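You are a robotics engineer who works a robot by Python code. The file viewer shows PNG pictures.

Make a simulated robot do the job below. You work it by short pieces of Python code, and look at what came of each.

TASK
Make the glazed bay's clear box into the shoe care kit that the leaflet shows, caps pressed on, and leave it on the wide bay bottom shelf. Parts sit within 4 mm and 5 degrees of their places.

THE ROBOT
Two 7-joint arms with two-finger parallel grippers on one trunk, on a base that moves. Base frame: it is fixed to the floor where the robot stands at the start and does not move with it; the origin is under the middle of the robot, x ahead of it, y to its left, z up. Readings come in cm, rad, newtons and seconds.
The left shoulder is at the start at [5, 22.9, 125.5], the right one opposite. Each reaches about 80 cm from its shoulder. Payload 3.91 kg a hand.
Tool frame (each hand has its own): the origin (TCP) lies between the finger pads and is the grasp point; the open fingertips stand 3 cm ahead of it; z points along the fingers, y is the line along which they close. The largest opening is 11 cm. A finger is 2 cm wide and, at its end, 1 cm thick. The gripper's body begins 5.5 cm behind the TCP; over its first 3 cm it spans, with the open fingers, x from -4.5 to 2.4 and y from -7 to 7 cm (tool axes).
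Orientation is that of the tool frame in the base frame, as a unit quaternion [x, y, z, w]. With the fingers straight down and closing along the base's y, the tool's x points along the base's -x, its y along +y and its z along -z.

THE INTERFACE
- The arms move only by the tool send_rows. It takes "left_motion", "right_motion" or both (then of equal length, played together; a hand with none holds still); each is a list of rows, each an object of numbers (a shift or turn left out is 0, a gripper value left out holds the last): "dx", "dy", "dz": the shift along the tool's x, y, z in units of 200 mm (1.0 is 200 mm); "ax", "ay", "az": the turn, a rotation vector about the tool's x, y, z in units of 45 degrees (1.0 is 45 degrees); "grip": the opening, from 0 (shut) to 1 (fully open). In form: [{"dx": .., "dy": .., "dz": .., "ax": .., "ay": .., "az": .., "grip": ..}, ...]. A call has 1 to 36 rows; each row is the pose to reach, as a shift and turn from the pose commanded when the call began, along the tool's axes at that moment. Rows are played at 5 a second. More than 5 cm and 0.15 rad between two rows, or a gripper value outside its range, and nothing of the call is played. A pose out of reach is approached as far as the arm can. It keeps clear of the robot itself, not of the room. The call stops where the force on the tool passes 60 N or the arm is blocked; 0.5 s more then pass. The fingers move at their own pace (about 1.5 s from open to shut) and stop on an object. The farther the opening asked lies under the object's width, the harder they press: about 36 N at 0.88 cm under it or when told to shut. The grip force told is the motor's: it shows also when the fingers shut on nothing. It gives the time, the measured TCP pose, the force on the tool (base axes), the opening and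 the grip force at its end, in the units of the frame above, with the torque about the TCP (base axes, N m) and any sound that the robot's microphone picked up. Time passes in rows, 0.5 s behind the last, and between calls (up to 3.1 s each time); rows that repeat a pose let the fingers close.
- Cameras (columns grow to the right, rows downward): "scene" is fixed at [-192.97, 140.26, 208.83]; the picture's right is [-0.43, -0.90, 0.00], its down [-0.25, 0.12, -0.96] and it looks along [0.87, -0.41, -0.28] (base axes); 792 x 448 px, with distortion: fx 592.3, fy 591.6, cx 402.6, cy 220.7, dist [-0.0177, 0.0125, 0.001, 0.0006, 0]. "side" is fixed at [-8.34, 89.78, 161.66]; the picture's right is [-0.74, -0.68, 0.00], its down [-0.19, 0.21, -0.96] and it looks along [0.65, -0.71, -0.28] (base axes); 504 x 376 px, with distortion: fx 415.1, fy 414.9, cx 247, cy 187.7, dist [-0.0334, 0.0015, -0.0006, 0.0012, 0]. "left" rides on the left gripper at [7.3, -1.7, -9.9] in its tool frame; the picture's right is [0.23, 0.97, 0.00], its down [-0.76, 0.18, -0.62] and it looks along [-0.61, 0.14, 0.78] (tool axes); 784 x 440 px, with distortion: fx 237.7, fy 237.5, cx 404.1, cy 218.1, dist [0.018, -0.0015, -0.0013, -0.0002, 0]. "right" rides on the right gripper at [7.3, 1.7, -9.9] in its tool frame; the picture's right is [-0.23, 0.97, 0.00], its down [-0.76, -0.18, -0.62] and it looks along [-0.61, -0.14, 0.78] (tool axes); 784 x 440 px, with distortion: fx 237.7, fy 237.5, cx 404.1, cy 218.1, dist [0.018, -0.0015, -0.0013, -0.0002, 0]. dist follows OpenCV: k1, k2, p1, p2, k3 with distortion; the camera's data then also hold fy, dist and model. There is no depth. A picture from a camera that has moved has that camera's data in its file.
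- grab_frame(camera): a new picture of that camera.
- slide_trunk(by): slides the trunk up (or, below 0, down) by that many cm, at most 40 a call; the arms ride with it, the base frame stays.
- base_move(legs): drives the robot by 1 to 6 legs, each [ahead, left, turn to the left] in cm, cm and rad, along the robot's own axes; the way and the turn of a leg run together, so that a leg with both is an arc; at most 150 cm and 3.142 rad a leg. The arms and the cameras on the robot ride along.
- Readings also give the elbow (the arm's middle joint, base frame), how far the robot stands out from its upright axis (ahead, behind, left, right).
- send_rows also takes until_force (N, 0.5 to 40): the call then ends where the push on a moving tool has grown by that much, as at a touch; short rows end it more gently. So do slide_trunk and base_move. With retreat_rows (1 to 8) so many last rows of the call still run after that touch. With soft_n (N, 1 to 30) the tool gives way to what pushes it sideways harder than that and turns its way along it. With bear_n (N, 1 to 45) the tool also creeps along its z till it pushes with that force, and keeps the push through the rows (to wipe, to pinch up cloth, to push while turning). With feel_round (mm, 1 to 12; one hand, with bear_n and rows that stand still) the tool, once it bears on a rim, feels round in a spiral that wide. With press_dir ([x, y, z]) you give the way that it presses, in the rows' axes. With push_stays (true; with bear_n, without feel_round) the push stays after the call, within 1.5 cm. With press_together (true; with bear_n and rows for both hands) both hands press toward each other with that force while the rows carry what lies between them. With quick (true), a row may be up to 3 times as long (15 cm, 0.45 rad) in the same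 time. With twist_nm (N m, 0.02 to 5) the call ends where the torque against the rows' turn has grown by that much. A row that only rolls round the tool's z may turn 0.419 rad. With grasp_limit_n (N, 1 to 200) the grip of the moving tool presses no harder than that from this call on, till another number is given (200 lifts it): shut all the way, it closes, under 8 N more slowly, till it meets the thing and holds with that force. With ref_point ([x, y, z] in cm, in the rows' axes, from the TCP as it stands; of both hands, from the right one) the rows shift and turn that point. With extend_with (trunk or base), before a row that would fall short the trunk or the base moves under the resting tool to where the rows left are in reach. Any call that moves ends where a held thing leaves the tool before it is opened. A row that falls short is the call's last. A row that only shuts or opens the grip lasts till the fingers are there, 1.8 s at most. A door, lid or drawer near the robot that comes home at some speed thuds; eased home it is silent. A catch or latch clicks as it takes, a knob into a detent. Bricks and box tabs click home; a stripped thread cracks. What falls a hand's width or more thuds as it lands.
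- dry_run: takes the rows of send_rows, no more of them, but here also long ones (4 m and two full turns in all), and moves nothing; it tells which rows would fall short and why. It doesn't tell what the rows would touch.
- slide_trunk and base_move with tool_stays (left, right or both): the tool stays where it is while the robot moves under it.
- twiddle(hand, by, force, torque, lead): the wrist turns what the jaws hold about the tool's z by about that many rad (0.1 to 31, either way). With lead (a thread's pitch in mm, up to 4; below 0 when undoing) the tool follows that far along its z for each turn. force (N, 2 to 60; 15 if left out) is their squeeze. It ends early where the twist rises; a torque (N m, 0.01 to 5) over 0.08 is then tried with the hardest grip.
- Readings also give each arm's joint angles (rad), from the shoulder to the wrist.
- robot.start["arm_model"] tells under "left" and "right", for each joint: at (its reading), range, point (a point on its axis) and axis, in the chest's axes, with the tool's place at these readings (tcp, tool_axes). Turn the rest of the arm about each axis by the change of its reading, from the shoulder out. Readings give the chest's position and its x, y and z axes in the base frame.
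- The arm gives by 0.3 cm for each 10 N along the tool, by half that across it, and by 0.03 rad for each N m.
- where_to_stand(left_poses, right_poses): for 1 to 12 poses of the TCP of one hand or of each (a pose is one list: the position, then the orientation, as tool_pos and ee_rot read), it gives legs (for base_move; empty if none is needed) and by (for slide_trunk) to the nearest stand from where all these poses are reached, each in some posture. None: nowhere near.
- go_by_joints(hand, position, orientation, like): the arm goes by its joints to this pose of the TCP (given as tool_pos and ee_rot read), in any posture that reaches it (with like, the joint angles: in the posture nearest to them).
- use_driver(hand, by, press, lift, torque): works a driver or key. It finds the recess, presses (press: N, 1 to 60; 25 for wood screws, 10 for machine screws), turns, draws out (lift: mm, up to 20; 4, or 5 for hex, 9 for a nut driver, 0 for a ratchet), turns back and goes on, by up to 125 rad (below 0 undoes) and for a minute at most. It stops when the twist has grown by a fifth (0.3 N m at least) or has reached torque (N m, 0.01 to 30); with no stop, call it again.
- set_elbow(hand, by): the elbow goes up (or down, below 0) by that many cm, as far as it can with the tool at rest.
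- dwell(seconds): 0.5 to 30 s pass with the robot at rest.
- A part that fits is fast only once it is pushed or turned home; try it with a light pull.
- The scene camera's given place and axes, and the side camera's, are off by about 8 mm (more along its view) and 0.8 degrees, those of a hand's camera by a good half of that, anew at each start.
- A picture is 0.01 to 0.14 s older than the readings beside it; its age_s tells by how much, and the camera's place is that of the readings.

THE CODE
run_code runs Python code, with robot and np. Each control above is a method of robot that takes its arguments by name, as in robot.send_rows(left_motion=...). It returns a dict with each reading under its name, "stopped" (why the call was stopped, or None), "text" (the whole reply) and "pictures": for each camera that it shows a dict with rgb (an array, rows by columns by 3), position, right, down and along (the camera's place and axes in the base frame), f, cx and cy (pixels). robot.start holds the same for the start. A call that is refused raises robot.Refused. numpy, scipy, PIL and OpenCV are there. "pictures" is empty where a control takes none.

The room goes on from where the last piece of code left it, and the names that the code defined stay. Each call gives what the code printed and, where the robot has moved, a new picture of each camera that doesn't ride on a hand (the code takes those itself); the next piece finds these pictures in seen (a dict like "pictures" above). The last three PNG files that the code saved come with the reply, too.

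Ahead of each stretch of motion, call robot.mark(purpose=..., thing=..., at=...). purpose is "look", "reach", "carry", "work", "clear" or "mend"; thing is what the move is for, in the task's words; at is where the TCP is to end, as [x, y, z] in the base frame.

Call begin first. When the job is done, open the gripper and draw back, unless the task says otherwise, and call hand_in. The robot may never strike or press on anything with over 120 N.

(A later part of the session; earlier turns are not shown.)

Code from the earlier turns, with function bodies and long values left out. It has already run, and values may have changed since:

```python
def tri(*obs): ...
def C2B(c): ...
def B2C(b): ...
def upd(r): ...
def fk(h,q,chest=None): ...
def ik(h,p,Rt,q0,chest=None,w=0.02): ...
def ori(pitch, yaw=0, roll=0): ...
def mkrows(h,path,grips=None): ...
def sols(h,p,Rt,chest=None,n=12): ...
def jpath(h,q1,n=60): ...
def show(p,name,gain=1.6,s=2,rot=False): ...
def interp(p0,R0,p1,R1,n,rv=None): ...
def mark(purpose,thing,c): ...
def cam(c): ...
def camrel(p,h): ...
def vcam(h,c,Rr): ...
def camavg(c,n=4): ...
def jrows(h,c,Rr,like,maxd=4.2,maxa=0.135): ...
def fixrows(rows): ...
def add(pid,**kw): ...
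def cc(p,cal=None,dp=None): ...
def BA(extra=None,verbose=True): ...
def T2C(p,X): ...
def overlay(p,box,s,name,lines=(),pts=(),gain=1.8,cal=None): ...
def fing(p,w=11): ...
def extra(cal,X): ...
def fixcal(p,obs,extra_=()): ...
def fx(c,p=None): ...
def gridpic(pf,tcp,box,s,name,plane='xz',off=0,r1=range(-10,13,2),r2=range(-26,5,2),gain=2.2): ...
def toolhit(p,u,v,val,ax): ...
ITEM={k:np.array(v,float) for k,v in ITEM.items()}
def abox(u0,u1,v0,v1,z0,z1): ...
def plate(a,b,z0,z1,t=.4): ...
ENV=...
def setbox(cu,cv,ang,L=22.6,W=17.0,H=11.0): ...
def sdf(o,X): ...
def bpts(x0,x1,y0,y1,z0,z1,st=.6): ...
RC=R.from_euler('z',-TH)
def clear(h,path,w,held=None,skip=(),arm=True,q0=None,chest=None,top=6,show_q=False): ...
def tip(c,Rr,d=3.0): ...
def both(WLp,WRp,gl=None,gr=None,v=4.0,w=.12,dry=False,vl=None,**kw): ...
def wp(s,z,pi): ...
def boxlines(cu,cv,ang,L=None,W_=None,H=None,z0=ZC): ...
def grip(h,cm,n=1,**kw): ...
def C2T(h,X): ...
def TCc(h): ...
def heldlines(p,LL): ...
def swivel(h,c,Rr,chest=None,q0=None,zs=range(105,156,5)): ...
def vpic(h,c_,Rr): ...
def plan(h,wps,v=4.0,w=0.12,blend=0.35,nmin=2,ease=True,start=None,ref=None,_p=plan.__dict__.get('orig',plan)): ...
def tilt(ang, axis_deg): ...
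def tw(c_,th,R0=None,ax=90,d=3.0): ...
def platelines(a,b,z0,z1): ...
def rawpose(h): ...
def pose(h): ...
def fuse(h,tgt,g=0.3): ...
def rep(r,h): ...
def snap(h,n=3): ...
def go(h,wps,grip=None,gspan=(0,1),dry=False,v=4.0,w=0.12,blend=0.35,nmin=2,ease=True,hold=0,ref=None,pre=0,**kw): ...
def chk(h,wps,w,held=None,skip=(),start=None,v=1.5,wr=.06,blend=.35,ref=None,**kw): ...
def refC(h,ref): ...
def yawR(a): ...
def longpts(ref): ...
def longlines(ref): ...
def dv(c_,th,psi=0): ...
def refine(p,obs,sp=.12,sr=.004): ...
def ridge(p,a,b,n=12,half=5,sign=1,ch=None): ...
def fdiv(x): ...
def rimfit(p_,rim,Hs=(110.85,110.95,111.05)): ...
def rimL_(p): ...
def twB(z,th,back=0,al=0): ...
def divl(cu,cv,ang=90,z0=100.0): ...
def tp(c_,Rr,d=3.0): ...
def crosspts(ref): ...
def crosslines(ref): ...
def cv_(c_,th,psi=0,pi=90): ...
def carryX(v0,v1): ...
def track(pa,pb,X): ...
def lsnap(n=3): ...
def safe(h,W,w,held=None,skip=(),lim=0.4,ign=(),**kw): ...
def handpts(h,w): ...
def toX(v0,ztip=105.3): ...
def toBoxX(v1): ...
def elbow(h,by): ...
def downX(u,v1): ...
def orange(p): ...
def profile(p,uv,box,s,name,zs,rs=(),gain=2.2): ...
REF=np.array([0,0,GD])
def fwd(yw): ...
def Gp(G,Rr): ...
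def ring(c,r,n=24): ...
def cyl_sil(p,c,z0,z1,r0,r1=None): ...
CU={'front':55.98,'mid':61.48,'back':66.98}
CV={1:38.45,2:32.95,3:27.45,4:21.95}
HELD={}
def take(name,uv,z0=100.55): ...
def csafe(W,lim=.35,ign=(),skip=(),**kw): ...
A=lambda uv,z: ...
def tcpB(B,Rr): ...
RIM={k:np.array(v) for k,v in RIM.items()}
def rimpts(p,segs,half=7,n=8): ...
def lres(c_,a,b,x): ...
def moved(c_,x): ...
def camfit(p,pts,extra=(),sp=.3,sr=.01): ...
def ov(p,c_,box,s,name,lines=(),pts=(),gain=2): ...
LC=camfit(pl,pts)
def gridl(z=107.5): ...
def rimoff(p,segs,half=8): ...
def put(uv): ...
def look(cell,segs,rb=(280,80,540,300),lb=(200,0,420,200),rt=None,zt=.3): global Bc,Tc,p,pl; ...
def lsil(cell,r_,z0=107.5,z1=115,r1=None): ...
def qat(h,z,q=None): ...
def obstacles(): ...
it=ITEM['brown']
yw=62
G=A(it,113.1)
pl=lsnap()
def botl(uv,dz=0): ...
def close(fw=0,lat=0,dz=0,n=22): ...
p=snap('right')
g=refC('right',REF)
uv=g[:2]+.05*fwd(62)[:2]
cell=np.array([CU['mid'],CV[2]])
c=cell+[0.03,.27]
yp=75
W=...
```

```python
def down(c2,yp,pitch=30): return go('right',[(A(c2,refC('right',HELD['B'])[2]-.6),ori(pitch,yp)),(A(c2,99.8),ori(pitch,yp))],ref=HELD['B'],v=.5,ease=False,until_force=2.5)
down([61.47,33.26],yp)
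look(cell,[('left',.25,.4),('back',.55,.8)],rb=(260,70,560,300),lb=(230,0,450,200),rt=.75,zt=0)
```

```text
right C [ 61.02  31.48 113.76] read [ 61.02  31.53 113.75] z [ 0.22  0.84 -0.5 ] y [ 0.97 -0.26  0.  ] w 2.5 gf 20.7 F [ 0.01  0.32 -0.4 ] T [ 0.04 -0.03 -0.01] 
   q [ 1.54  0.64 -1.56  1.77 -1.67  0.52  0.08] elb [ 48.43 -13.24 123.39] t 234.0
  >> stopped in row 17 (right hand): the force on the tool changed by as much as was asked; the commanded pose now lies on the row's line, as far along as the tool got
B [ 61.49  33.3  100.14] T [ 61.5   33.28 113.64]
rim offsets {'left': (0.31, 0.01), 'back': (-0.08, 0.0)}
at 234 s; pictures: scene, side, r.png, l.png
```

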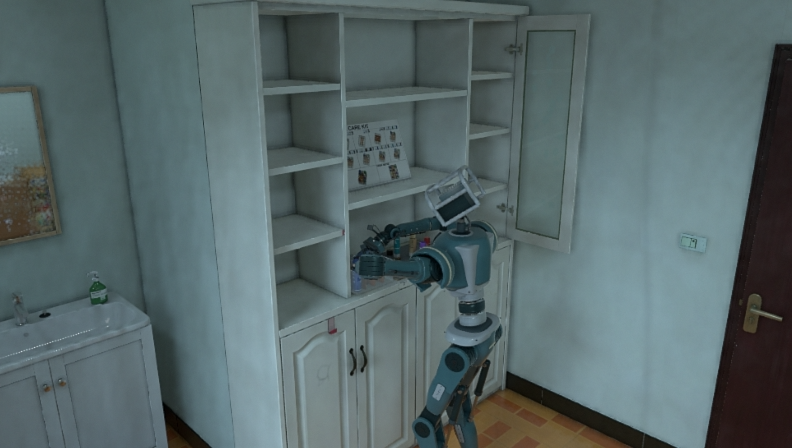

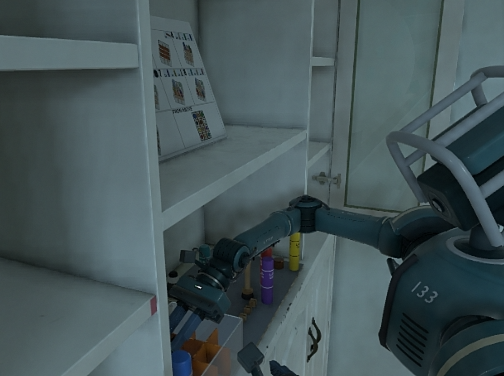

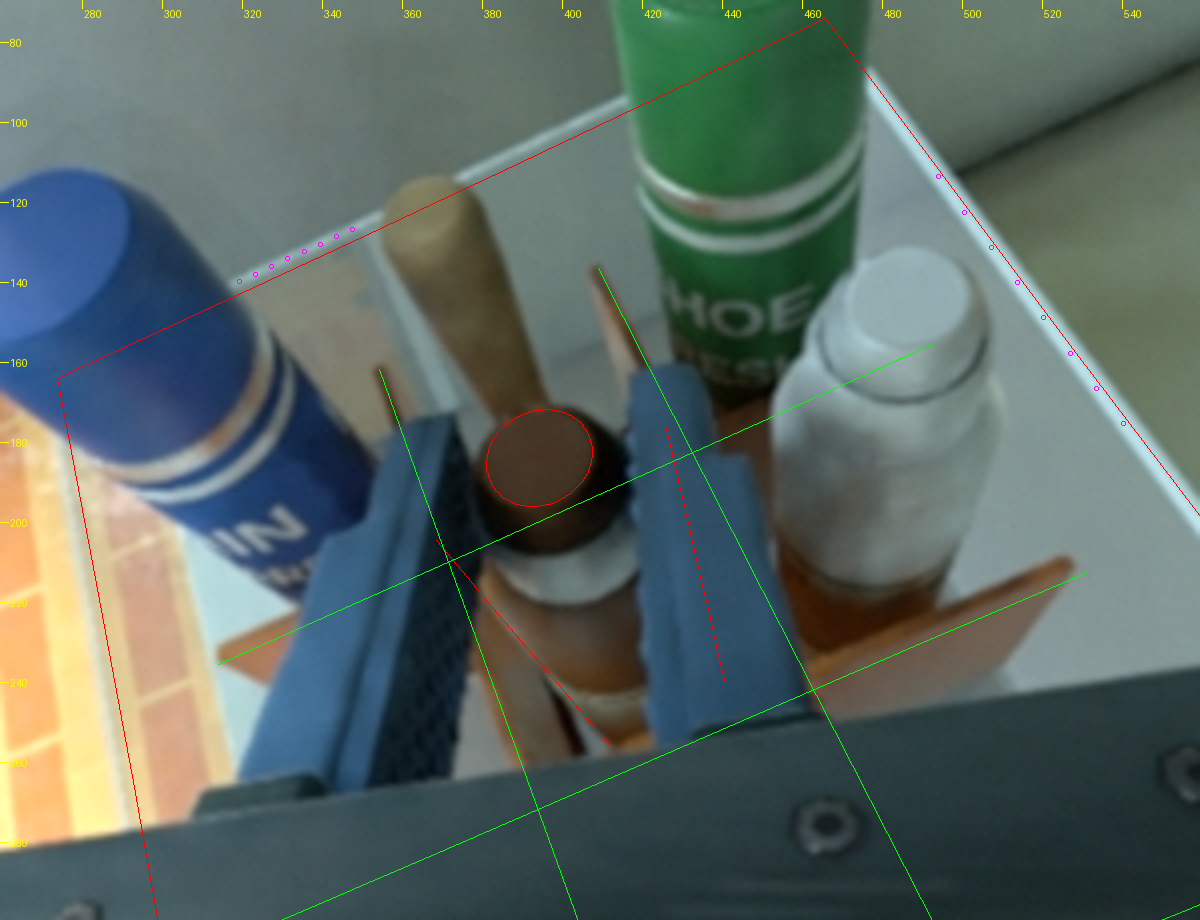

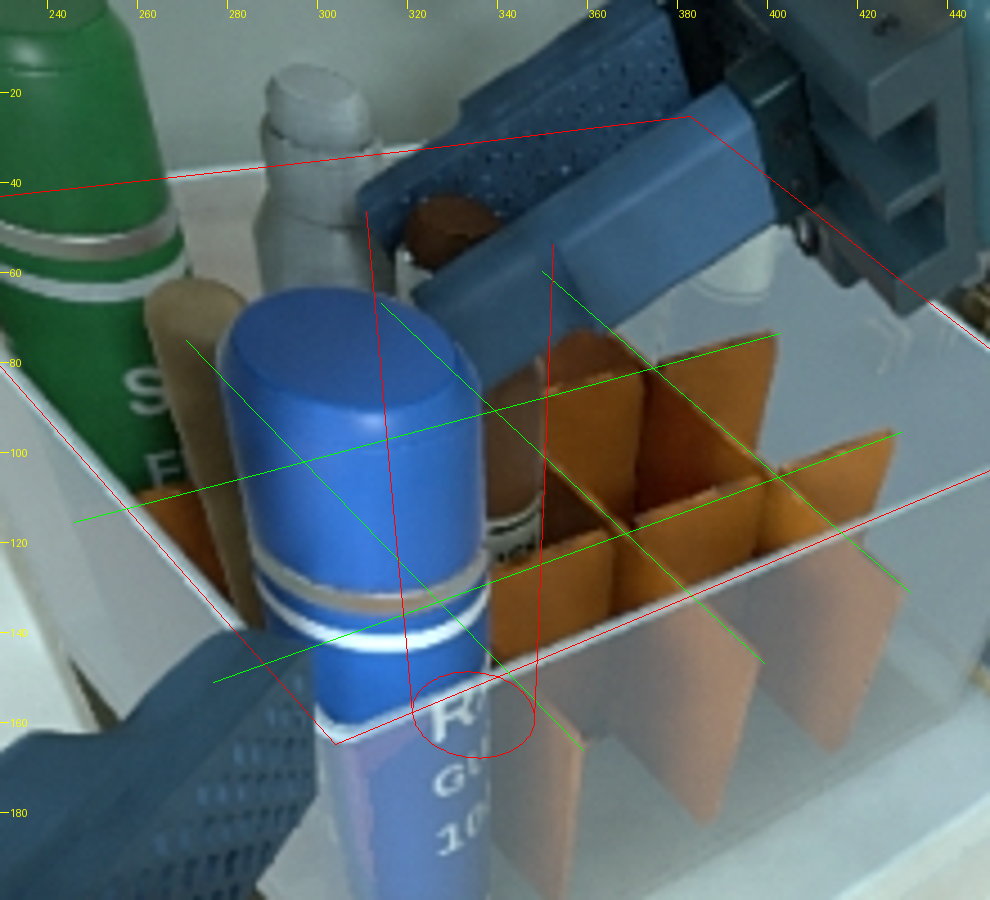

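```python
PB={'white':p}
put(cell+[.08,.04]);ITEM['brown'][2]=113.65
def fetch(name,yw,via,wrel,wopen,thing,prev,Gz=113.1,off=(0,0),back=(2.6,2.2),v=2.8,pre=((1.2,4.5),(.7,1.8)),lim=.45,ign=(),dry=False,pitch=30):
    global g,p,pl,W
    g=refC('right',REF);G=A(ITEM[name][:2]+off,Gz);R0=pose('right')[1];z=(RC*R0).as_matrix()[:,2];f=np.array([z[0],z[1],0]);f/=np.linalg.norm(f)
    W=[(g-back[0]*f+[0,0,back[1]],R0)]+list(via)+[(G-a*fwd(yw)+[0,0,b],ori(pitch,yw)) for a,b in pre]+[(G,ori(pitch,yw))]
    safe('right',W[:1],wrel,ref=REF,lim=.1)
    safe('right',W,wopen,ref=REF,lim=lim,ign=('finger-'+HELD['name'],)+tuple(ign))
    if dry: return
    mark('clear',prev,Gp(*W[0]));grip('right',wrel)
    mark('reach',thing,Gp(*W[-1]));go('right',W,grip=wopen,gspan=(.3,1),ref=REF,v=v)
    g=refC('right',REF);print(g);p=snap('right');pl=lsnap()
fetch('black',70,[(A([65,21],117.8),ori(30,72))],3.6,4.4,'black polish bottle','brown polish bottle',Gz=113.15,off=(.1,.2),v=2.6)
overlay(p,(320,110,480,280),6,'r',lines=botl(g)+cyl_sil(p,g,100.55,110.5,1.8),gain=2)
ov(pl,LC,(230,0,450,200),4.5,'l',lines=list(RIM.values())+gridl()+lsil([CU['mid'],CV[2]],1.8,106,110.2)+lsil([CU['mid'],CV[2]],1.3,111.3,112.8))
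```

```text
clear: finger-brown_n 0.4@0, finger-brown_s 0.6@0, finger-brown_t 0.6@0, finger-brown 1.1@0, finger-white_n 1.4@0, finger-white_s 1.5@0, finger-white_t 1.5@0, finger-white 1.6@0, finger-blue 2.9@0, finger-brush1 3.4@0, finger-green 3.8@0, ctrl-box1 4.0@0 | ik 0.00 [ 1.58  0.72 -1.54  1.85 -1.6   0.56  0.06]
 | ik 0.00 [ 1.58  0.72 -1.54  1.85 -1.6   0.56  0.06]
  clear: finger-black_s 0.7@22, finger-brown_n 0.8@0, finger-brown_s 0.8@0, finger-black 0.8@22, finger-black_n 0.9@22, finger-white_n 1.0@0, finger-brown_t 1.0@0, finger-black_t 1.1@22, finger-white_t 1.1@0, finger-brown 1.1@0, finger-white_s 1.2@0, finger-white 1.4@0 | ik 0.00 [ 1.39  0.97 -1.31  1.47 -1.04  0.79 -0.77]
 | ik 0.00 [ 1.39  0.97 -1.31  1.47 -1.04  0.79 -0.77]
right C [ 61.02  31.48 113.76] read [ 61.05  31.53 113.77] z [ 0.22  0.84 -0.5 ] y [ 0.97 -0.26  0.  ] w 3.61 gf 0.1 F [-0.27  0.42  0.2 ] T [0.02 0.   0.05] 
   q [ 1.54  0.64 -1.56  1.77 -1.66  0.52  0.08] elb [ 48.3  -13.06 123.43] t 234.6
right C [ 72.66  11.08 114.19] read [ 72.6   11.02 114.16] z [ 0.3   0.81 -0.5 ] y [ 0.94 -0.34 -0.  ] w 4.41 gf 0.0 F [-0.11  0.57 -1.  ] T [ 0.03 -0.    0.02] 
   q [ 1.37  0.97 -1.31  1.48 -1.04  0.79 -0.76] elb [ 42.89 -22.44 120.98] t 237.9
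[ 73.29  12.79 113.14]
at 238 s; pictures: scene, side, r.png, l.png
```

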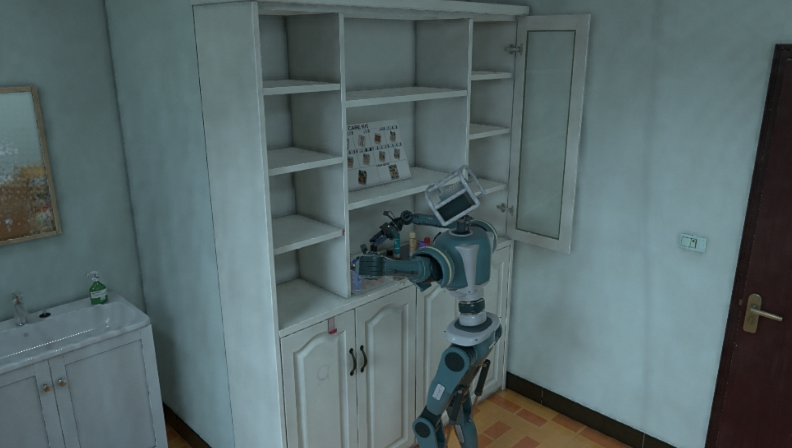

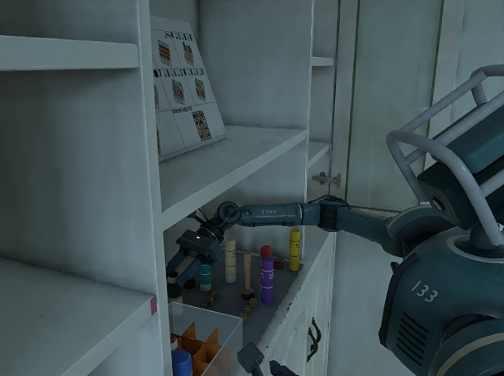

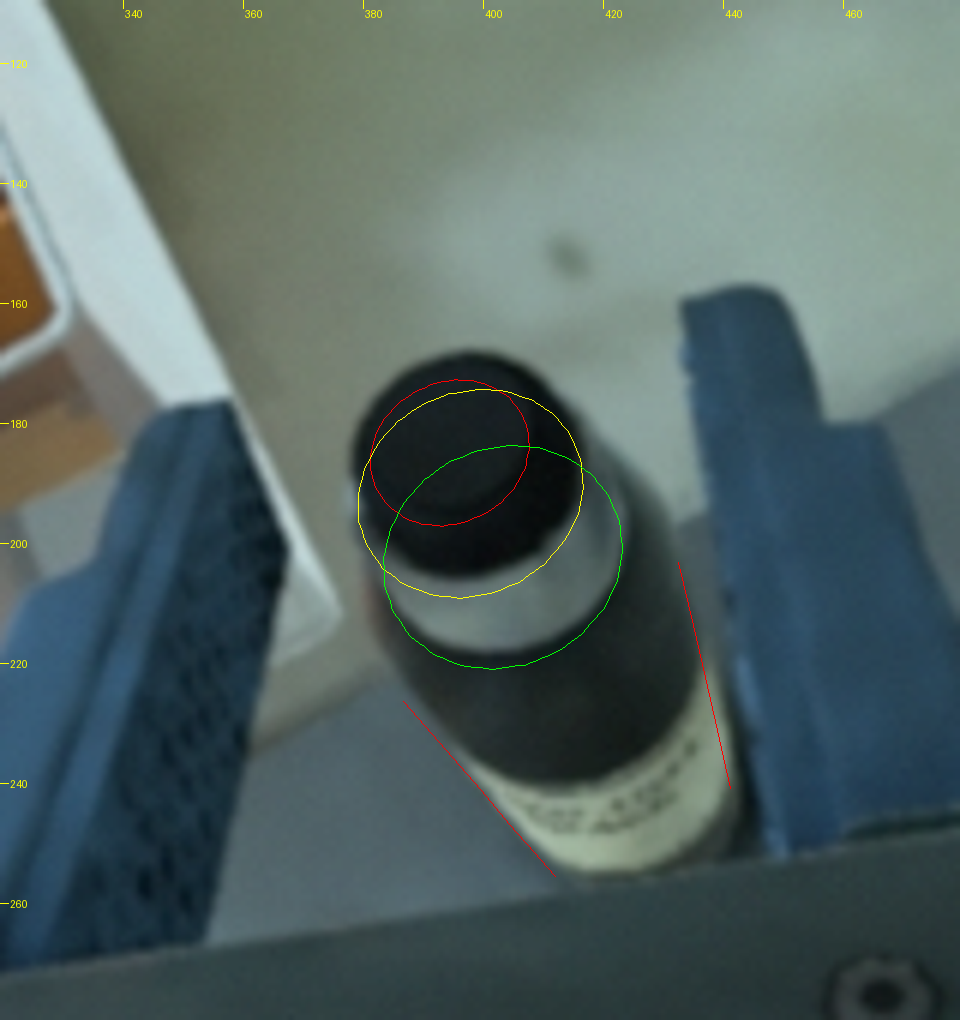

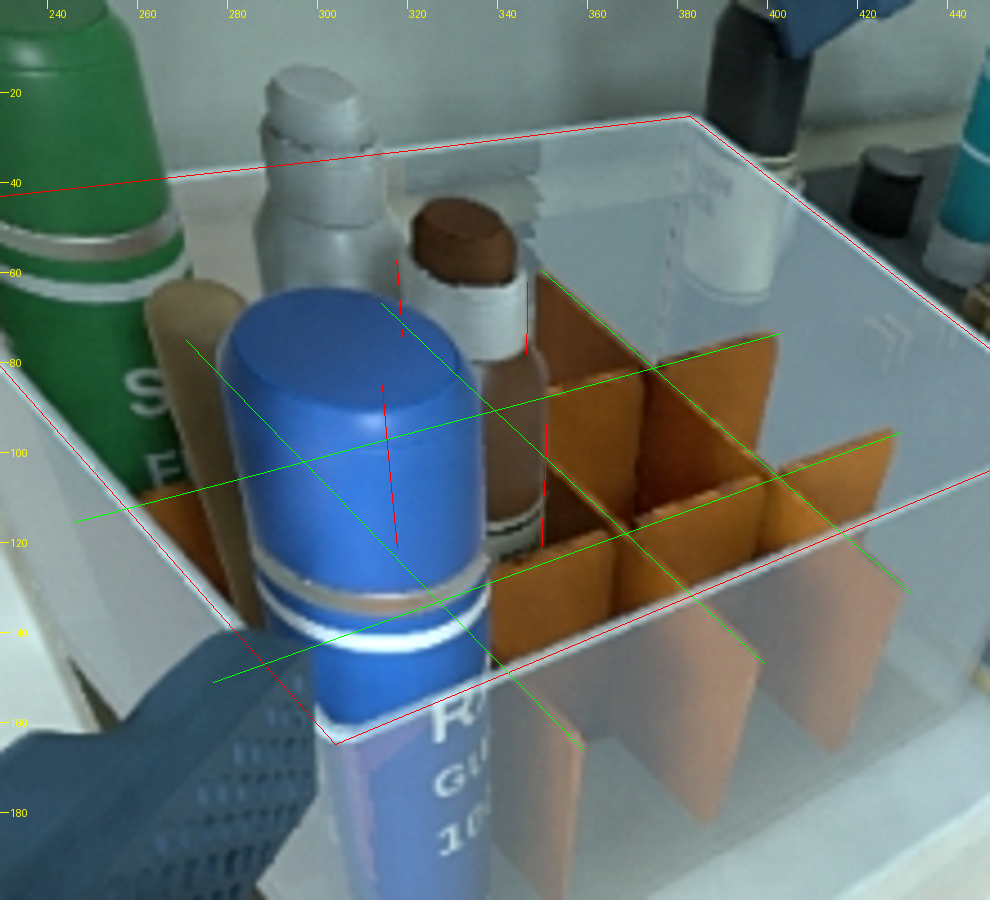

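```python
close(.2,-.04)
p=snap('right');g=refC('right',REF);print(g)
uv=g[:2]+.04*fwd(70)[:2]
overlay(p,(330,130,470,280),7,'r',lines=botl(uv)+cyl_sil(p,uv,100.55,110.5,1.8),gain=2)
take('black',uv);HELD['r']=1.8;cell=np.array([CU['front'],CV[2]]);c=cell+[0.03,.3];yp=64
W=[(A(uv+[-.3,0],104),ori(29,70)),(A([69.5,13.8],111.6),ori(19,70)),(A([66,17],112.5),ori(17,69)),(A([60.5,22.5],112.4),ori(17,67)),(A([56.2,28.3],111),ori(22,yp)),(A(c+[0,-.2],109.5),ori(29.5,yp)),(A(c,108),ori(30,yp))]
csafe(W+[(A(c,100.1),ori(30,yp))],lim=.3)
```

```text
right C [ 72.75  11.27 114.17] read [ 72.71  11.28 114.14] z [ 0.3   0.81 -0.5 ] y [ 0.94 -0.34 -0.  ] w 2.56 gf 20.3 F [0.04 0.09 0.5 ] T [-0.02 -0.    0.  ] 
   q [ 1.38  0.96 -1.31  1.48 -1.05  0.79 -0.76] elb [ 42.99 -21.76 121.23] t 239.2
[ 73.37  12.97 113.12]
  clear: held-counter 0.1@32, held-X1 0.5@31, held-LB 0.6@26, held-mat 0.8@0, finger-box0 0.8@32, held-box0 0.9@31, cam-shelf 1.0@12, held-X2 1.1@27, held-box1 1.1@15, held-blue 1.5@28, finger-blue 1.5@30, finger-brown_n 1.7@32 | ik 0.00 [ 1.46  0.63 -1.49  2.07 -2.32  0.77  0.81]
 | ik 0.00 [ 1.46  0.63 -1.49  2.07 -2.32  0.77  0.81]
at 239 s; pictures: scene, side, r.png
```

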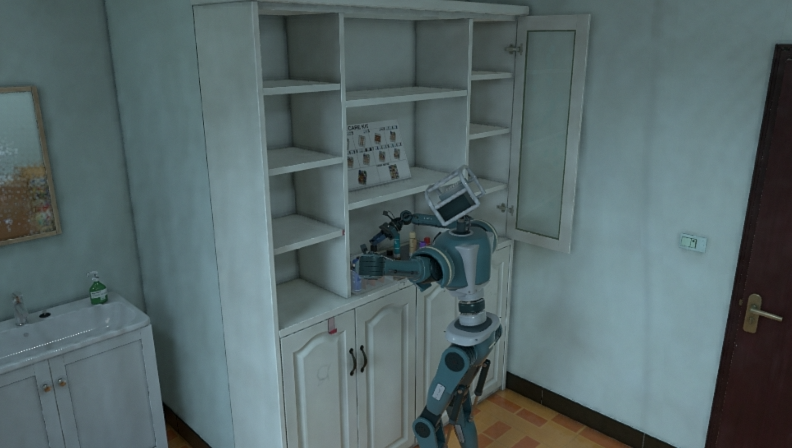

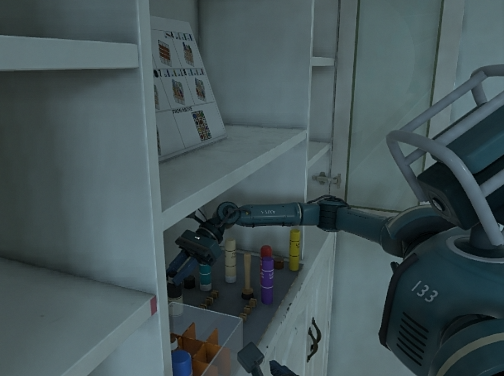

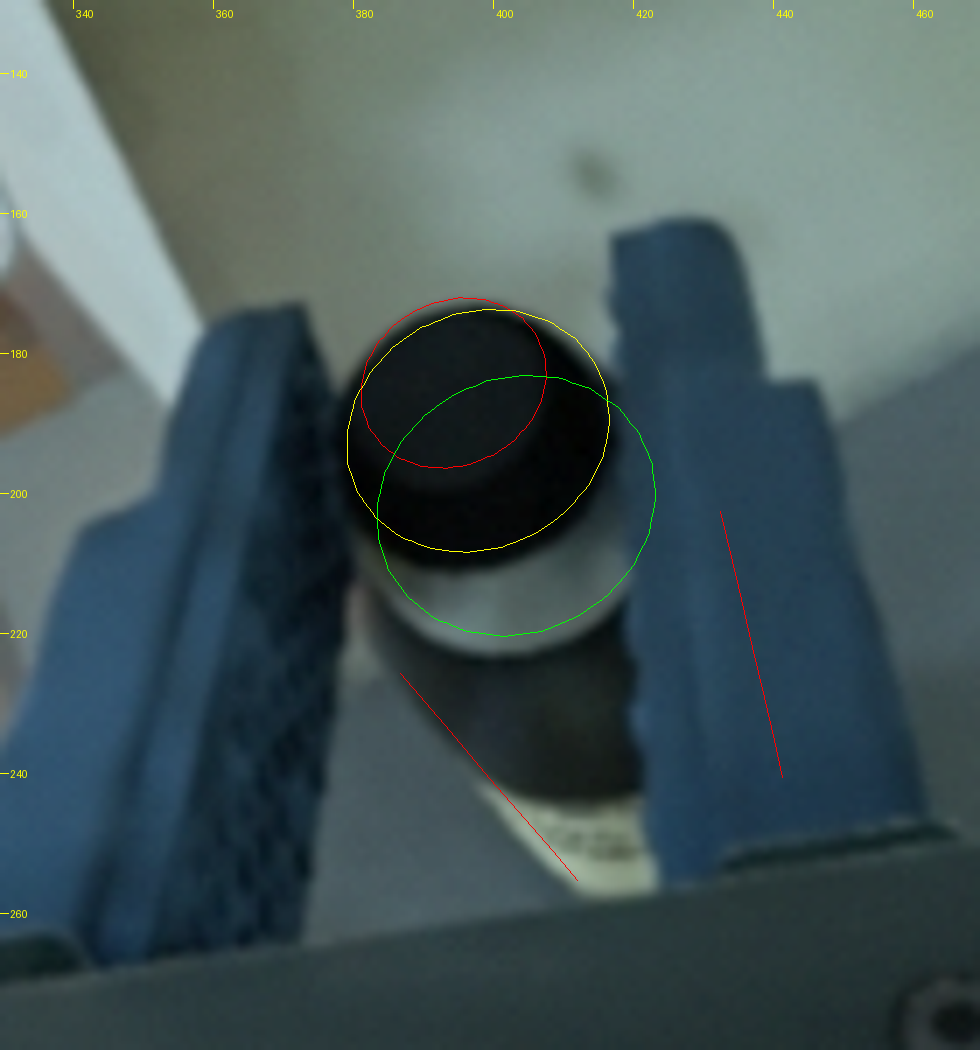

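```python
def shiftheld(dC):
    d=pose('right')[1].inv().apply(C2B(np.array(dC,float))-C2B(np.zeros(3)))
    for k in('pts','B','T'): HELD[k]=HELD[k]+d
shiftheld(-.15*fwd(70))
mark('carry','black polish bottle',tcpB(A(c,100.05),ori(30,yp)))
go('right',W,ref=HELD['B'],v=2.2,w=.09)
look(cell,[('back',.1,.5)],rb=(300,90,600,310),lb=(260,0,480,220),rt=.75,zt=0)
```

```text
right C [ 55.26  31.76 121.6 ] read [ 55.31  31.87 121.54] z [ 0.38  0.78 -0.5 ] y [ 0.9  -0.44 -0.  ] w 2.51 gf 20.0 F [ 0.13  0.06 -1.6 ] T [-0.    0.04  0.  ] 
   q [ 1.71  0.62 -1.48  2.03 -2.03  0.81  0.76] elb [ 47.93 -12.9  127.63] t 243.5
B [ 56.01  33.28 107.97] T [ 56.01  33.3  121.47]
rim offsets {'back': (0.17, 0.01)}
at 244 s; pictures: scene, side, r.png, l.png
```

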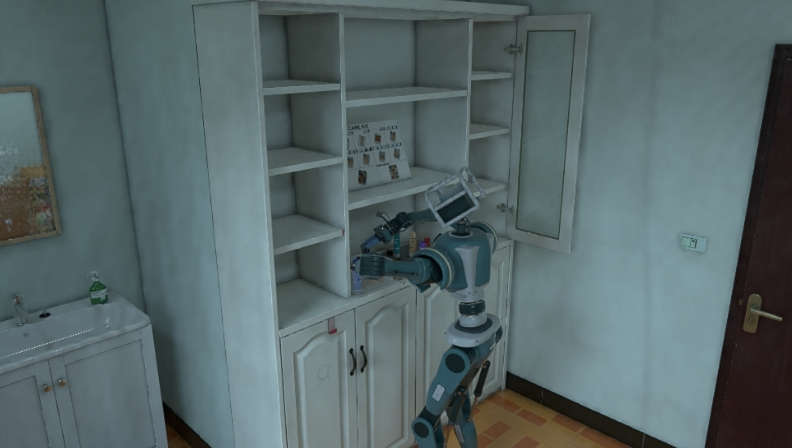

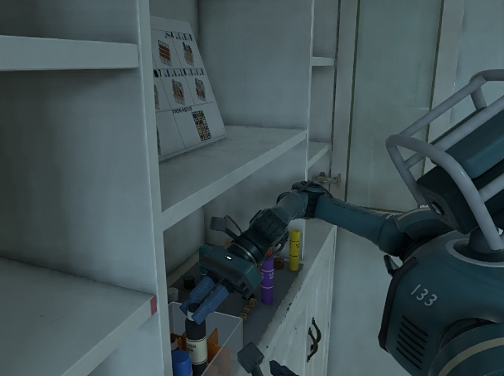

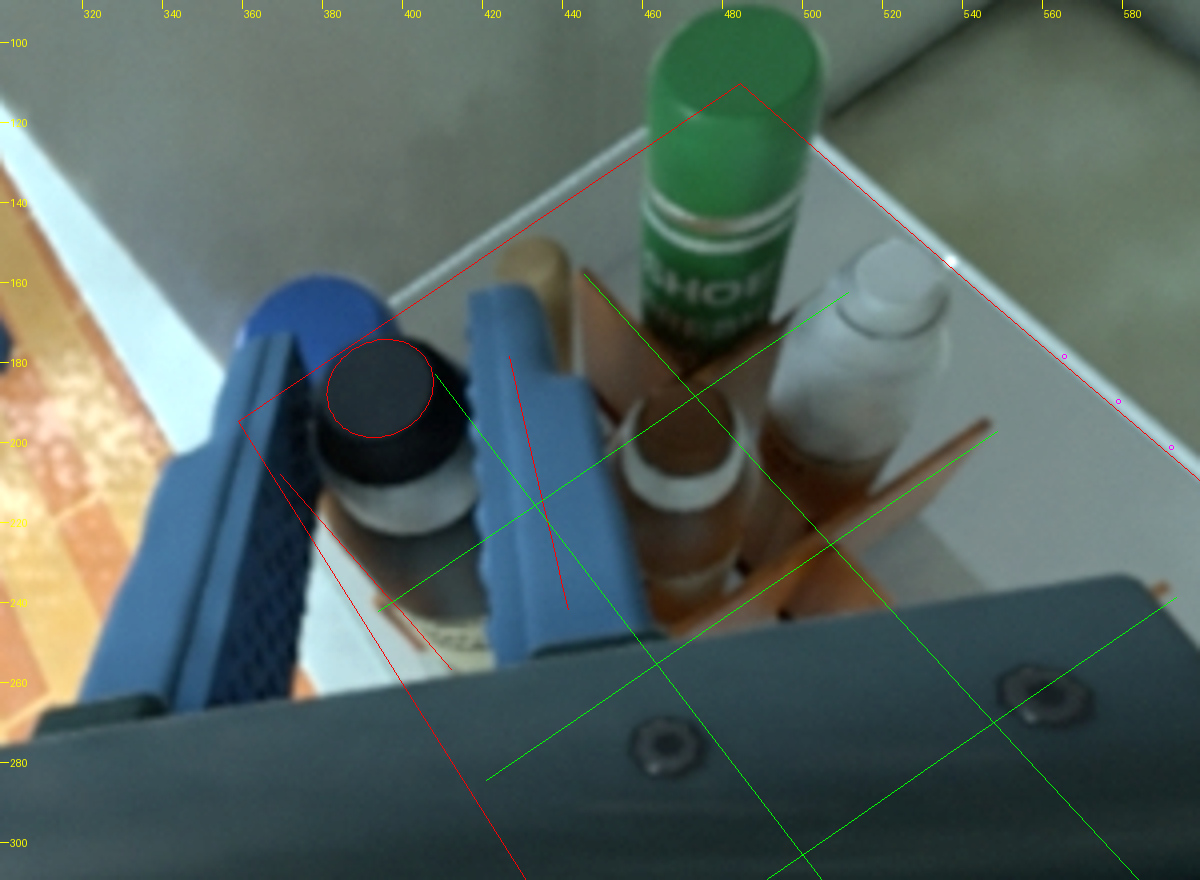

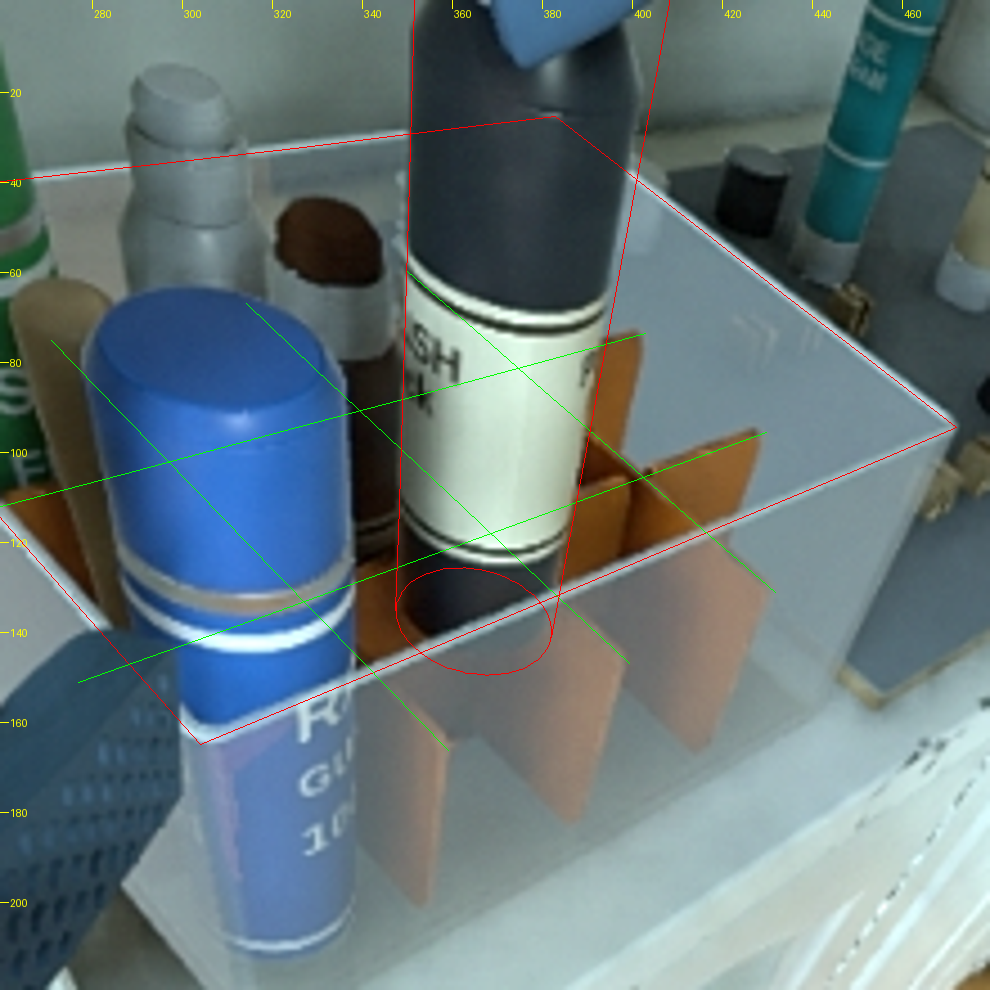

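```python
down([56.04,33.26],yp)
look(cell,[('left',.45,.7),('back',.2,.45)],rb=(300,50,620,300),lb=(260,0,480,220),rt=.75,zt=0)
PB['black']=p
```

```text
right C [ 55.31  31.74 113.71] read [ 55.38  31.77 113.69] z [ 0.38  0.78 -0.5 ] y [ 0.9  -0.44 -0.  ] w 2.52 gf 19.9 F [-0.46 -0.36  0.5 ] T [ 0.04 -0.    0.03] 
   q [ 1.52  0.63 -1.54  2.06 -2.3   0.74  0.84] elb [ 48.31 -12.95 122.53] t 247.7
  >> stopped in row 17 (right hand): the force on the tool changed by as much as was asked; the commanded pose now lies on the row's line, as far along as the tool got
B [ 56.05  33.27 100.08] T [ 56.05  33.28 113.58]
rim offsets {'left': (0.36, 0.35), 'back': (0.11, 0.01)}
at 248 s; pictures: scene, side, r.png, l.png
```

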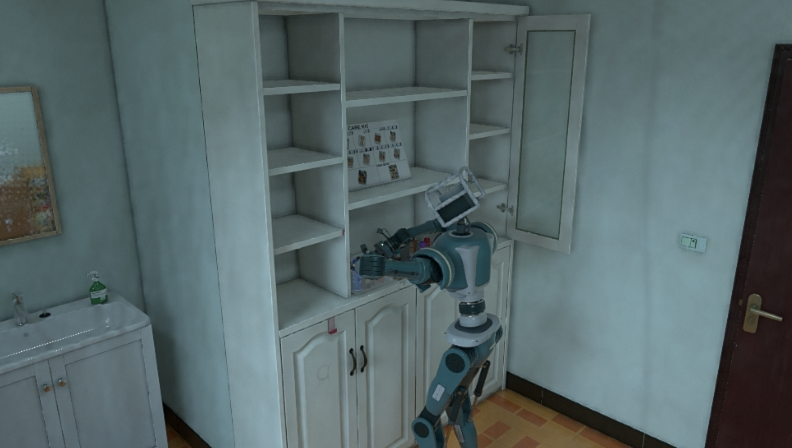

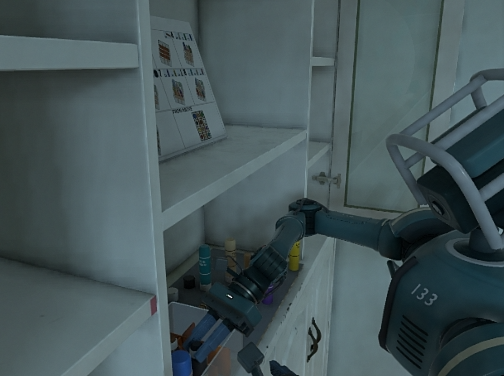

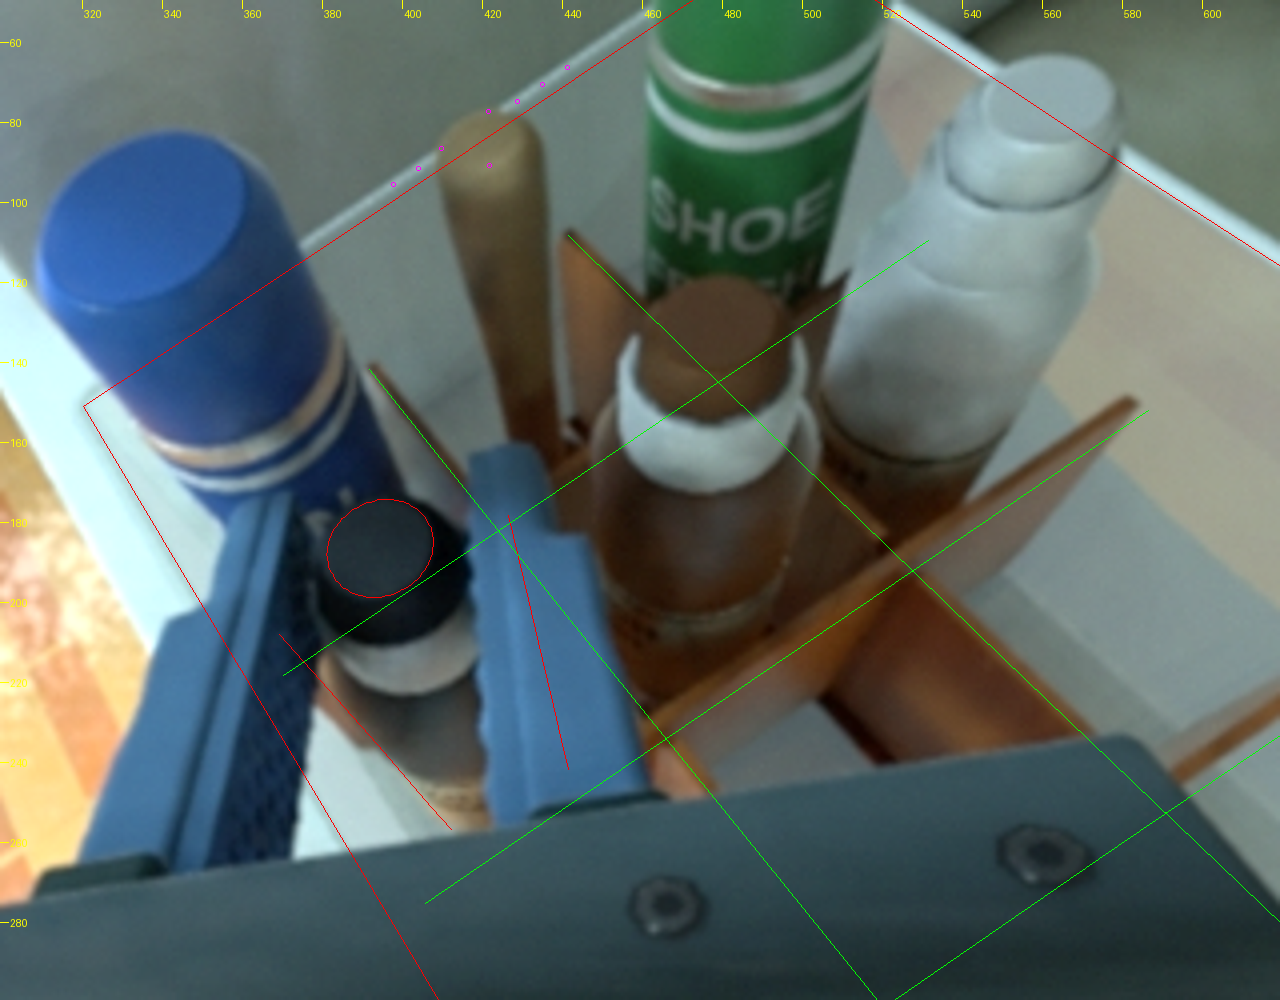

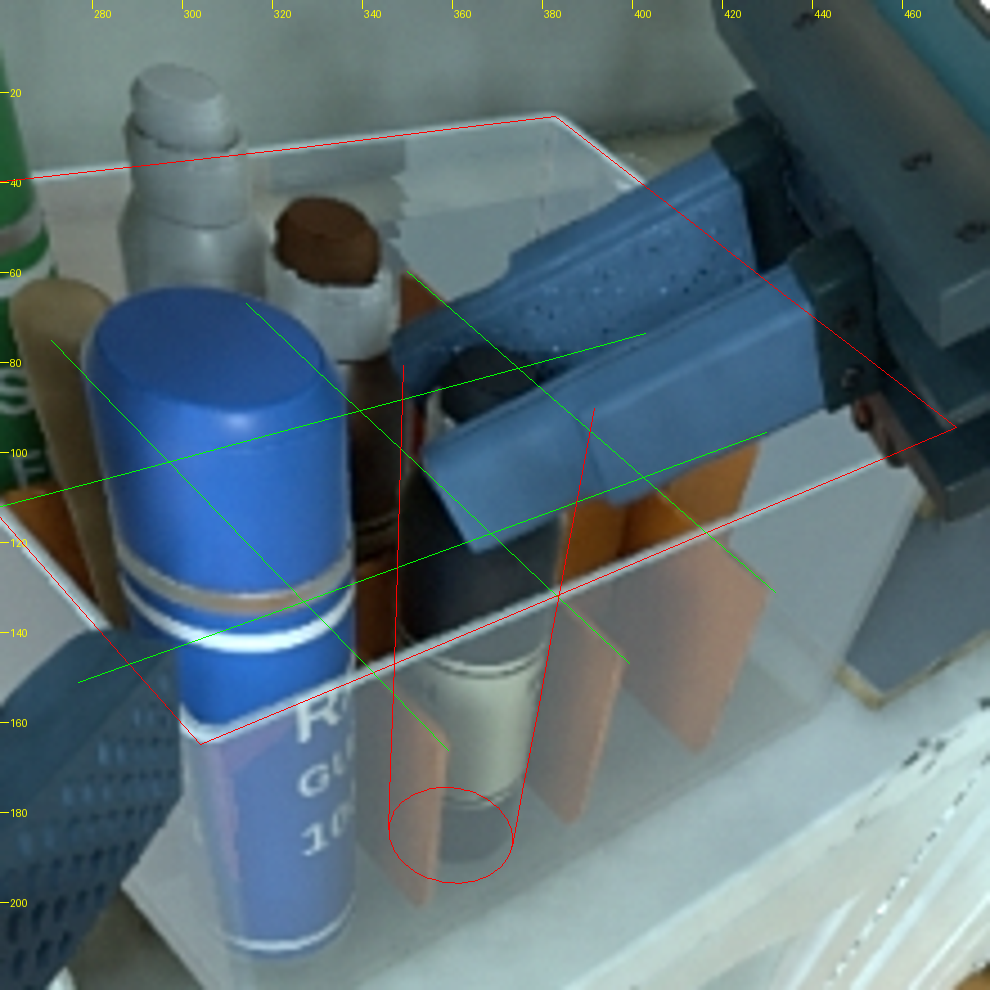

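```python
put(cell+[-.04,-.03]);ITEM['black'][2]=113.6
for v_ in(6.1,2.5,-1.1):
    for u_ in(58,69.5): ENV['hold%d_%d'%(u_,v_)]=('box',np.array([u_,v_,101.2]),np.array([1.1,1.1,.75]),0.0)
for k in('capW','capK','capB'): ITEM[k][3]=1.65
def best(name,w,Gz=102.4,drop=(),pitches=(25,35,45,55,65),yaws=range(-60,121,10)):
    O={k:o for k,o in obstacles().items() if k not in(name,'mat','counter')+tuple(drop)};parts=handpts('right',w);out=[]
    for pt in pitches:
        for yw in yaws:
            Rr=ori(pt,yw);t=C2B(Gp(A(ITEM[name],Gz),Rr));m=(99,)
            for k,(X,r_) in parts.items():
                Y=B2C(t+Rr.apply(X))
                for n,o in O.items():
                    d=float((sdf(o,Y)-r_).min())
                    if d<m[0]: m=(d,k+'-'+n)
            out.append((round(m[0],2),pt,yw,m[1],round(float(np.linalg.norm(B2C(t+Rr.apply([0,0,-19]))-[19.2,-2.4,125.5])),1)))
    print(name,drop,sorted(out,reverse=True)[:6])
best('capW',5.0);best('capK',3.8);best('capB',3.8);best('capK',5.0,drop=('teal',));best('capB',5.0,drop=('yellow',))
```

```text
capW () [(3.3, 65, -60, 'finger-capK', 57.8), (3.25, 55, -60, 'finger-capK', 57.2), (3.05, 45, -60, 'wrist-box2', 57.0), (2.82, 65, -50, 'finger-capK', 56.4), (2.78, 55, -50, 'finger-capK', 55.2), (2.77, 45, -50, 'finger-capK', 54.5)]
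capK () [(0.23, 25, 100, 'finger-teal', 67.1), (0.16, 35, 100, 'finger-teal', 65.7), (0.13, 55, 110, 'finger-teal', 64.8), (0.13, 45, 110, 'finger-teal', 66.6), (-0.04, 65, 120, 'finger-teal', 64.4), (-0.05, 45, 100, 'finger-teal', 64.3)]
capB () [(-0.23, 25, 10, 'rail-yellow', 35.3), (-0.29, 25, 20, 'finger-yellow', 38.1), (-0.51, 25, 0, 'finger-yellow', 32.8), (-0.53, 45, -60, 'finger-yellow', 34.1), (-0.53, 35, -60, 'finger-yellow', 33.4), (-0.53, 25, -60, 'finger-yellow', 33.5)]
capK ('teal',) [(2.91, 65, 100, 'rail-back', 61.7), (2.68, 65, -60, 'finger-capW', 55.3), (2.61, 55, 100, 'rail-back', 62.9), (2.42, 65, 90, 'rail-beige', 60.2), (2.42, 55, 90, 'rail-beige', 60.9), (2.42, 45, 90, 'rail-beige', 61.9)]
capB ('yellow',) [(5.38, 25, -20, 'finger-rwall', 29.8), (5.35, 35, -20, 'finger-rwall', 30.1), (5.28, 45, -20, 'rail-rwall', 31.4), (5.07, 25, -10, 'rail-rwall', 31.0), (4.88, 55, -30, 'rail-red', 33.4), (4.88, 45, -30, 'rail-red', 31.1)]
at 248 s; pictures: none, as the robot has not moved
```

```python
for pt,yw in((45,-5),(48,0)):
    try: fetch('capW',yw,[(A([59,19],117.5),ori(33,52)),(A([71,8.5],114),ori(pt-4,14))],3.6,5.2,'white cap','black polish bottle',Gz=102.45,pre=((1.5,6),(.5,2.2)),dry=True,pitch=pt)
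    except AssertionError as e: print('bad',e)
```

```text
clear: finger-black_n 0.4@0, finger-black_s 0.6@0, finger-black_t 0.7@0, finger-box0 0.8@0, finger-black 1.1@0, finger-brown_n 1.5@0, finger-brown_t 1.6@0, finger-brown 1.8@0, finger-brown_s 1.8@0, finger-blue 1.9@0, ctrl-box0 2.2@0, rail-box0 3.9@0 | ik 0.00 [ 1.58  0.71 -1.52  2.15 -2.22  0.76  0.82]
 | ik 0.00 [ 1.58  0.71 -1.52  2.15 -2.22  0.76  0.82]
  clear: finger-mat 0.6@34, finger-box0 0.9@0, finger-brown_n 0.9@0, finger-brown_t 0.9@0, finger-capW 1.0@32, finger-counter 1.1@34, finger-black_s 1.2@0, forearm-purple 1.2@34, finger-black_n 1.2@0, finger-brown_s 1.3@0, finger-black 1.3@0, finger-brown 1.4@0 | ik 0.00 [ 1.48  0.8  -1.64  1.54 -2.38  1.11  1.28]
 | ik 0.00 [ 1.48  0.8  -1.64  1.54 -2.38  1.11  1.28]
  clear: finger-black_n 0.4@0, finger-black_s 0.6@0, finger-black_t 0.7@0, finger-box0 0.8@0, finger-black 1.1@0, finger-brown_n 1.5@0, finger-brown_t 1.6@0, finger-brown 1.8@0, finger-brown_s 1.8@0, finger-blue 1.9@0, ctrl-box0 2.2@0, rail-box0 3.9@0 | ik 0.00 [ 1.58  0.71 -1.52  2.15 -2.22  0.76  0.82]
 | ik 0.00 [ 1.58  0.71 -1.52  2.15 -2.22  0.76  0.82]
  clear: finger-mat 0.6@34, finger-box0 0.9@0, finger-brown_n 0.9@0, finger-brown_t 0.9@0, finger-capW 1.0@32, finger-counter 1.1@34, finger-black_s 1.2@0, finger-black_n 1.2@0, finger-brown_s 1.3@0, finger-black 1.3@0, rail-teal 1.4@34, finger-brown 1.4@0 | ik 0.00 [ 1.5   0.81 -1.64  1.52 -2.27  1.05  1.14]
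 | ik 0.00 [ 1.5   0.81 -1.64  1.52 -2.27  1.05  1.14]
at 248 s; pictures: none, as the robot has not moved
```

```python
pt,yw=48,-2
fetch('capW',yw,[(A([59,19],117.5),ori(33,52)),(A([71,8.5],114),ori(pt-4,14))],3.6,5.2,'white cap','black polish bottle',Gz=102.45,pre=((1.5,6),(.5,2.2)),pitch=pt,v=2.6)
def capl(uv,zb=100.55,h=2.85,r_=1.65): return [ring(A(uv,zb+h),r_),(ring(A(uv,zb),r_),(255,255,0))]
overlay(p,(300,100,600,300),4,'r',lines=capl(g)+capl(ITEM['capK']),gain=2)
ov(pl,LC,(230,0,450,200),4.5,'l',lines=list(RIM.values())+gridl()+lsil([CU['front'],CV[2]],1.8,101,110.2)+lsil([CU['front'],CV[2]],1.3,111.3,112.8))
```

```text
clear: finger-black_n 0.4@0, finger-black_s 0.6@0, finger-black_t 0.7@0, finger-box0 0.8@0, finger-black 1.1@0, finger-brown_n 1.5@0, finger-brown_t 1.6@0, finger-brown 1.8@0, finger-brown_s 1.8@0, finger-blue 1.9@0, ctrl-box0 2.2@0, rail-box0 3.9@0 | ik 0.00 [ 1.58  0.71 -1.52  2.15 -2.22  0.76  0.82]
 | ik 0.00 [ 1.58  0.71 -1.52  2.15 -2.22  0.76  0.82]
  clear: finger-mat 0.6@34, finger-box0 0.9@0, finger-brown_n 0.9@0, finger-brown_t 0.9@0, finger-capW 1.0@32, finger-counter 1.1@34, finger-black_s 1.2@0, finger-black_n 1.2@0, finger-brown_s 1.3@0, finger-black 1.3@0, finger-brown 1.4@0, finger-black_t 1.5@0 | ik 0.00 [ 1.5   0.8  -1.65  1.51 -2.28  1.08  1.18]
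 | ik 0.00 [ 1.5   0.8  -1.65  1.51 -2.28  1.08  1.18]
right C [ 55.31  31.74 113.71] read [ 55.38  31.77 113.67] z [ 0.38  0.78 -0.5 ] y [ 0.9  -0.44 -0.  ] w 3.64 gf 0.0 F [-0.33 -0.3  -0.8 ] T [-0.   -0.01 -0.01] 
   q [ 1.52  0.63 -1.54  2.06 -2.3   0.74  0.84] elb [ 48.31 -12.95 122.53] t 248.2
right C [ 78.11   4.28 104.02] read [ 78.07   4.22 104.04] z [ 0.67 -0.02 -0.74] y [-0.04 -1.    0.  ] w 5.21 gf 0.0 F [-0.18  0.39 -0.3 ] T [-0.02  0.01  0.01] 
   q [ 1.49  0.81 -1.63  1.52 -2.29  1.09  1.18] elb [ 45.79 -18.13 121.85] t 252.8
[ 79.51   4.23 102.46]
at 253 s; pictures: scene, side, r.png, l.png
```

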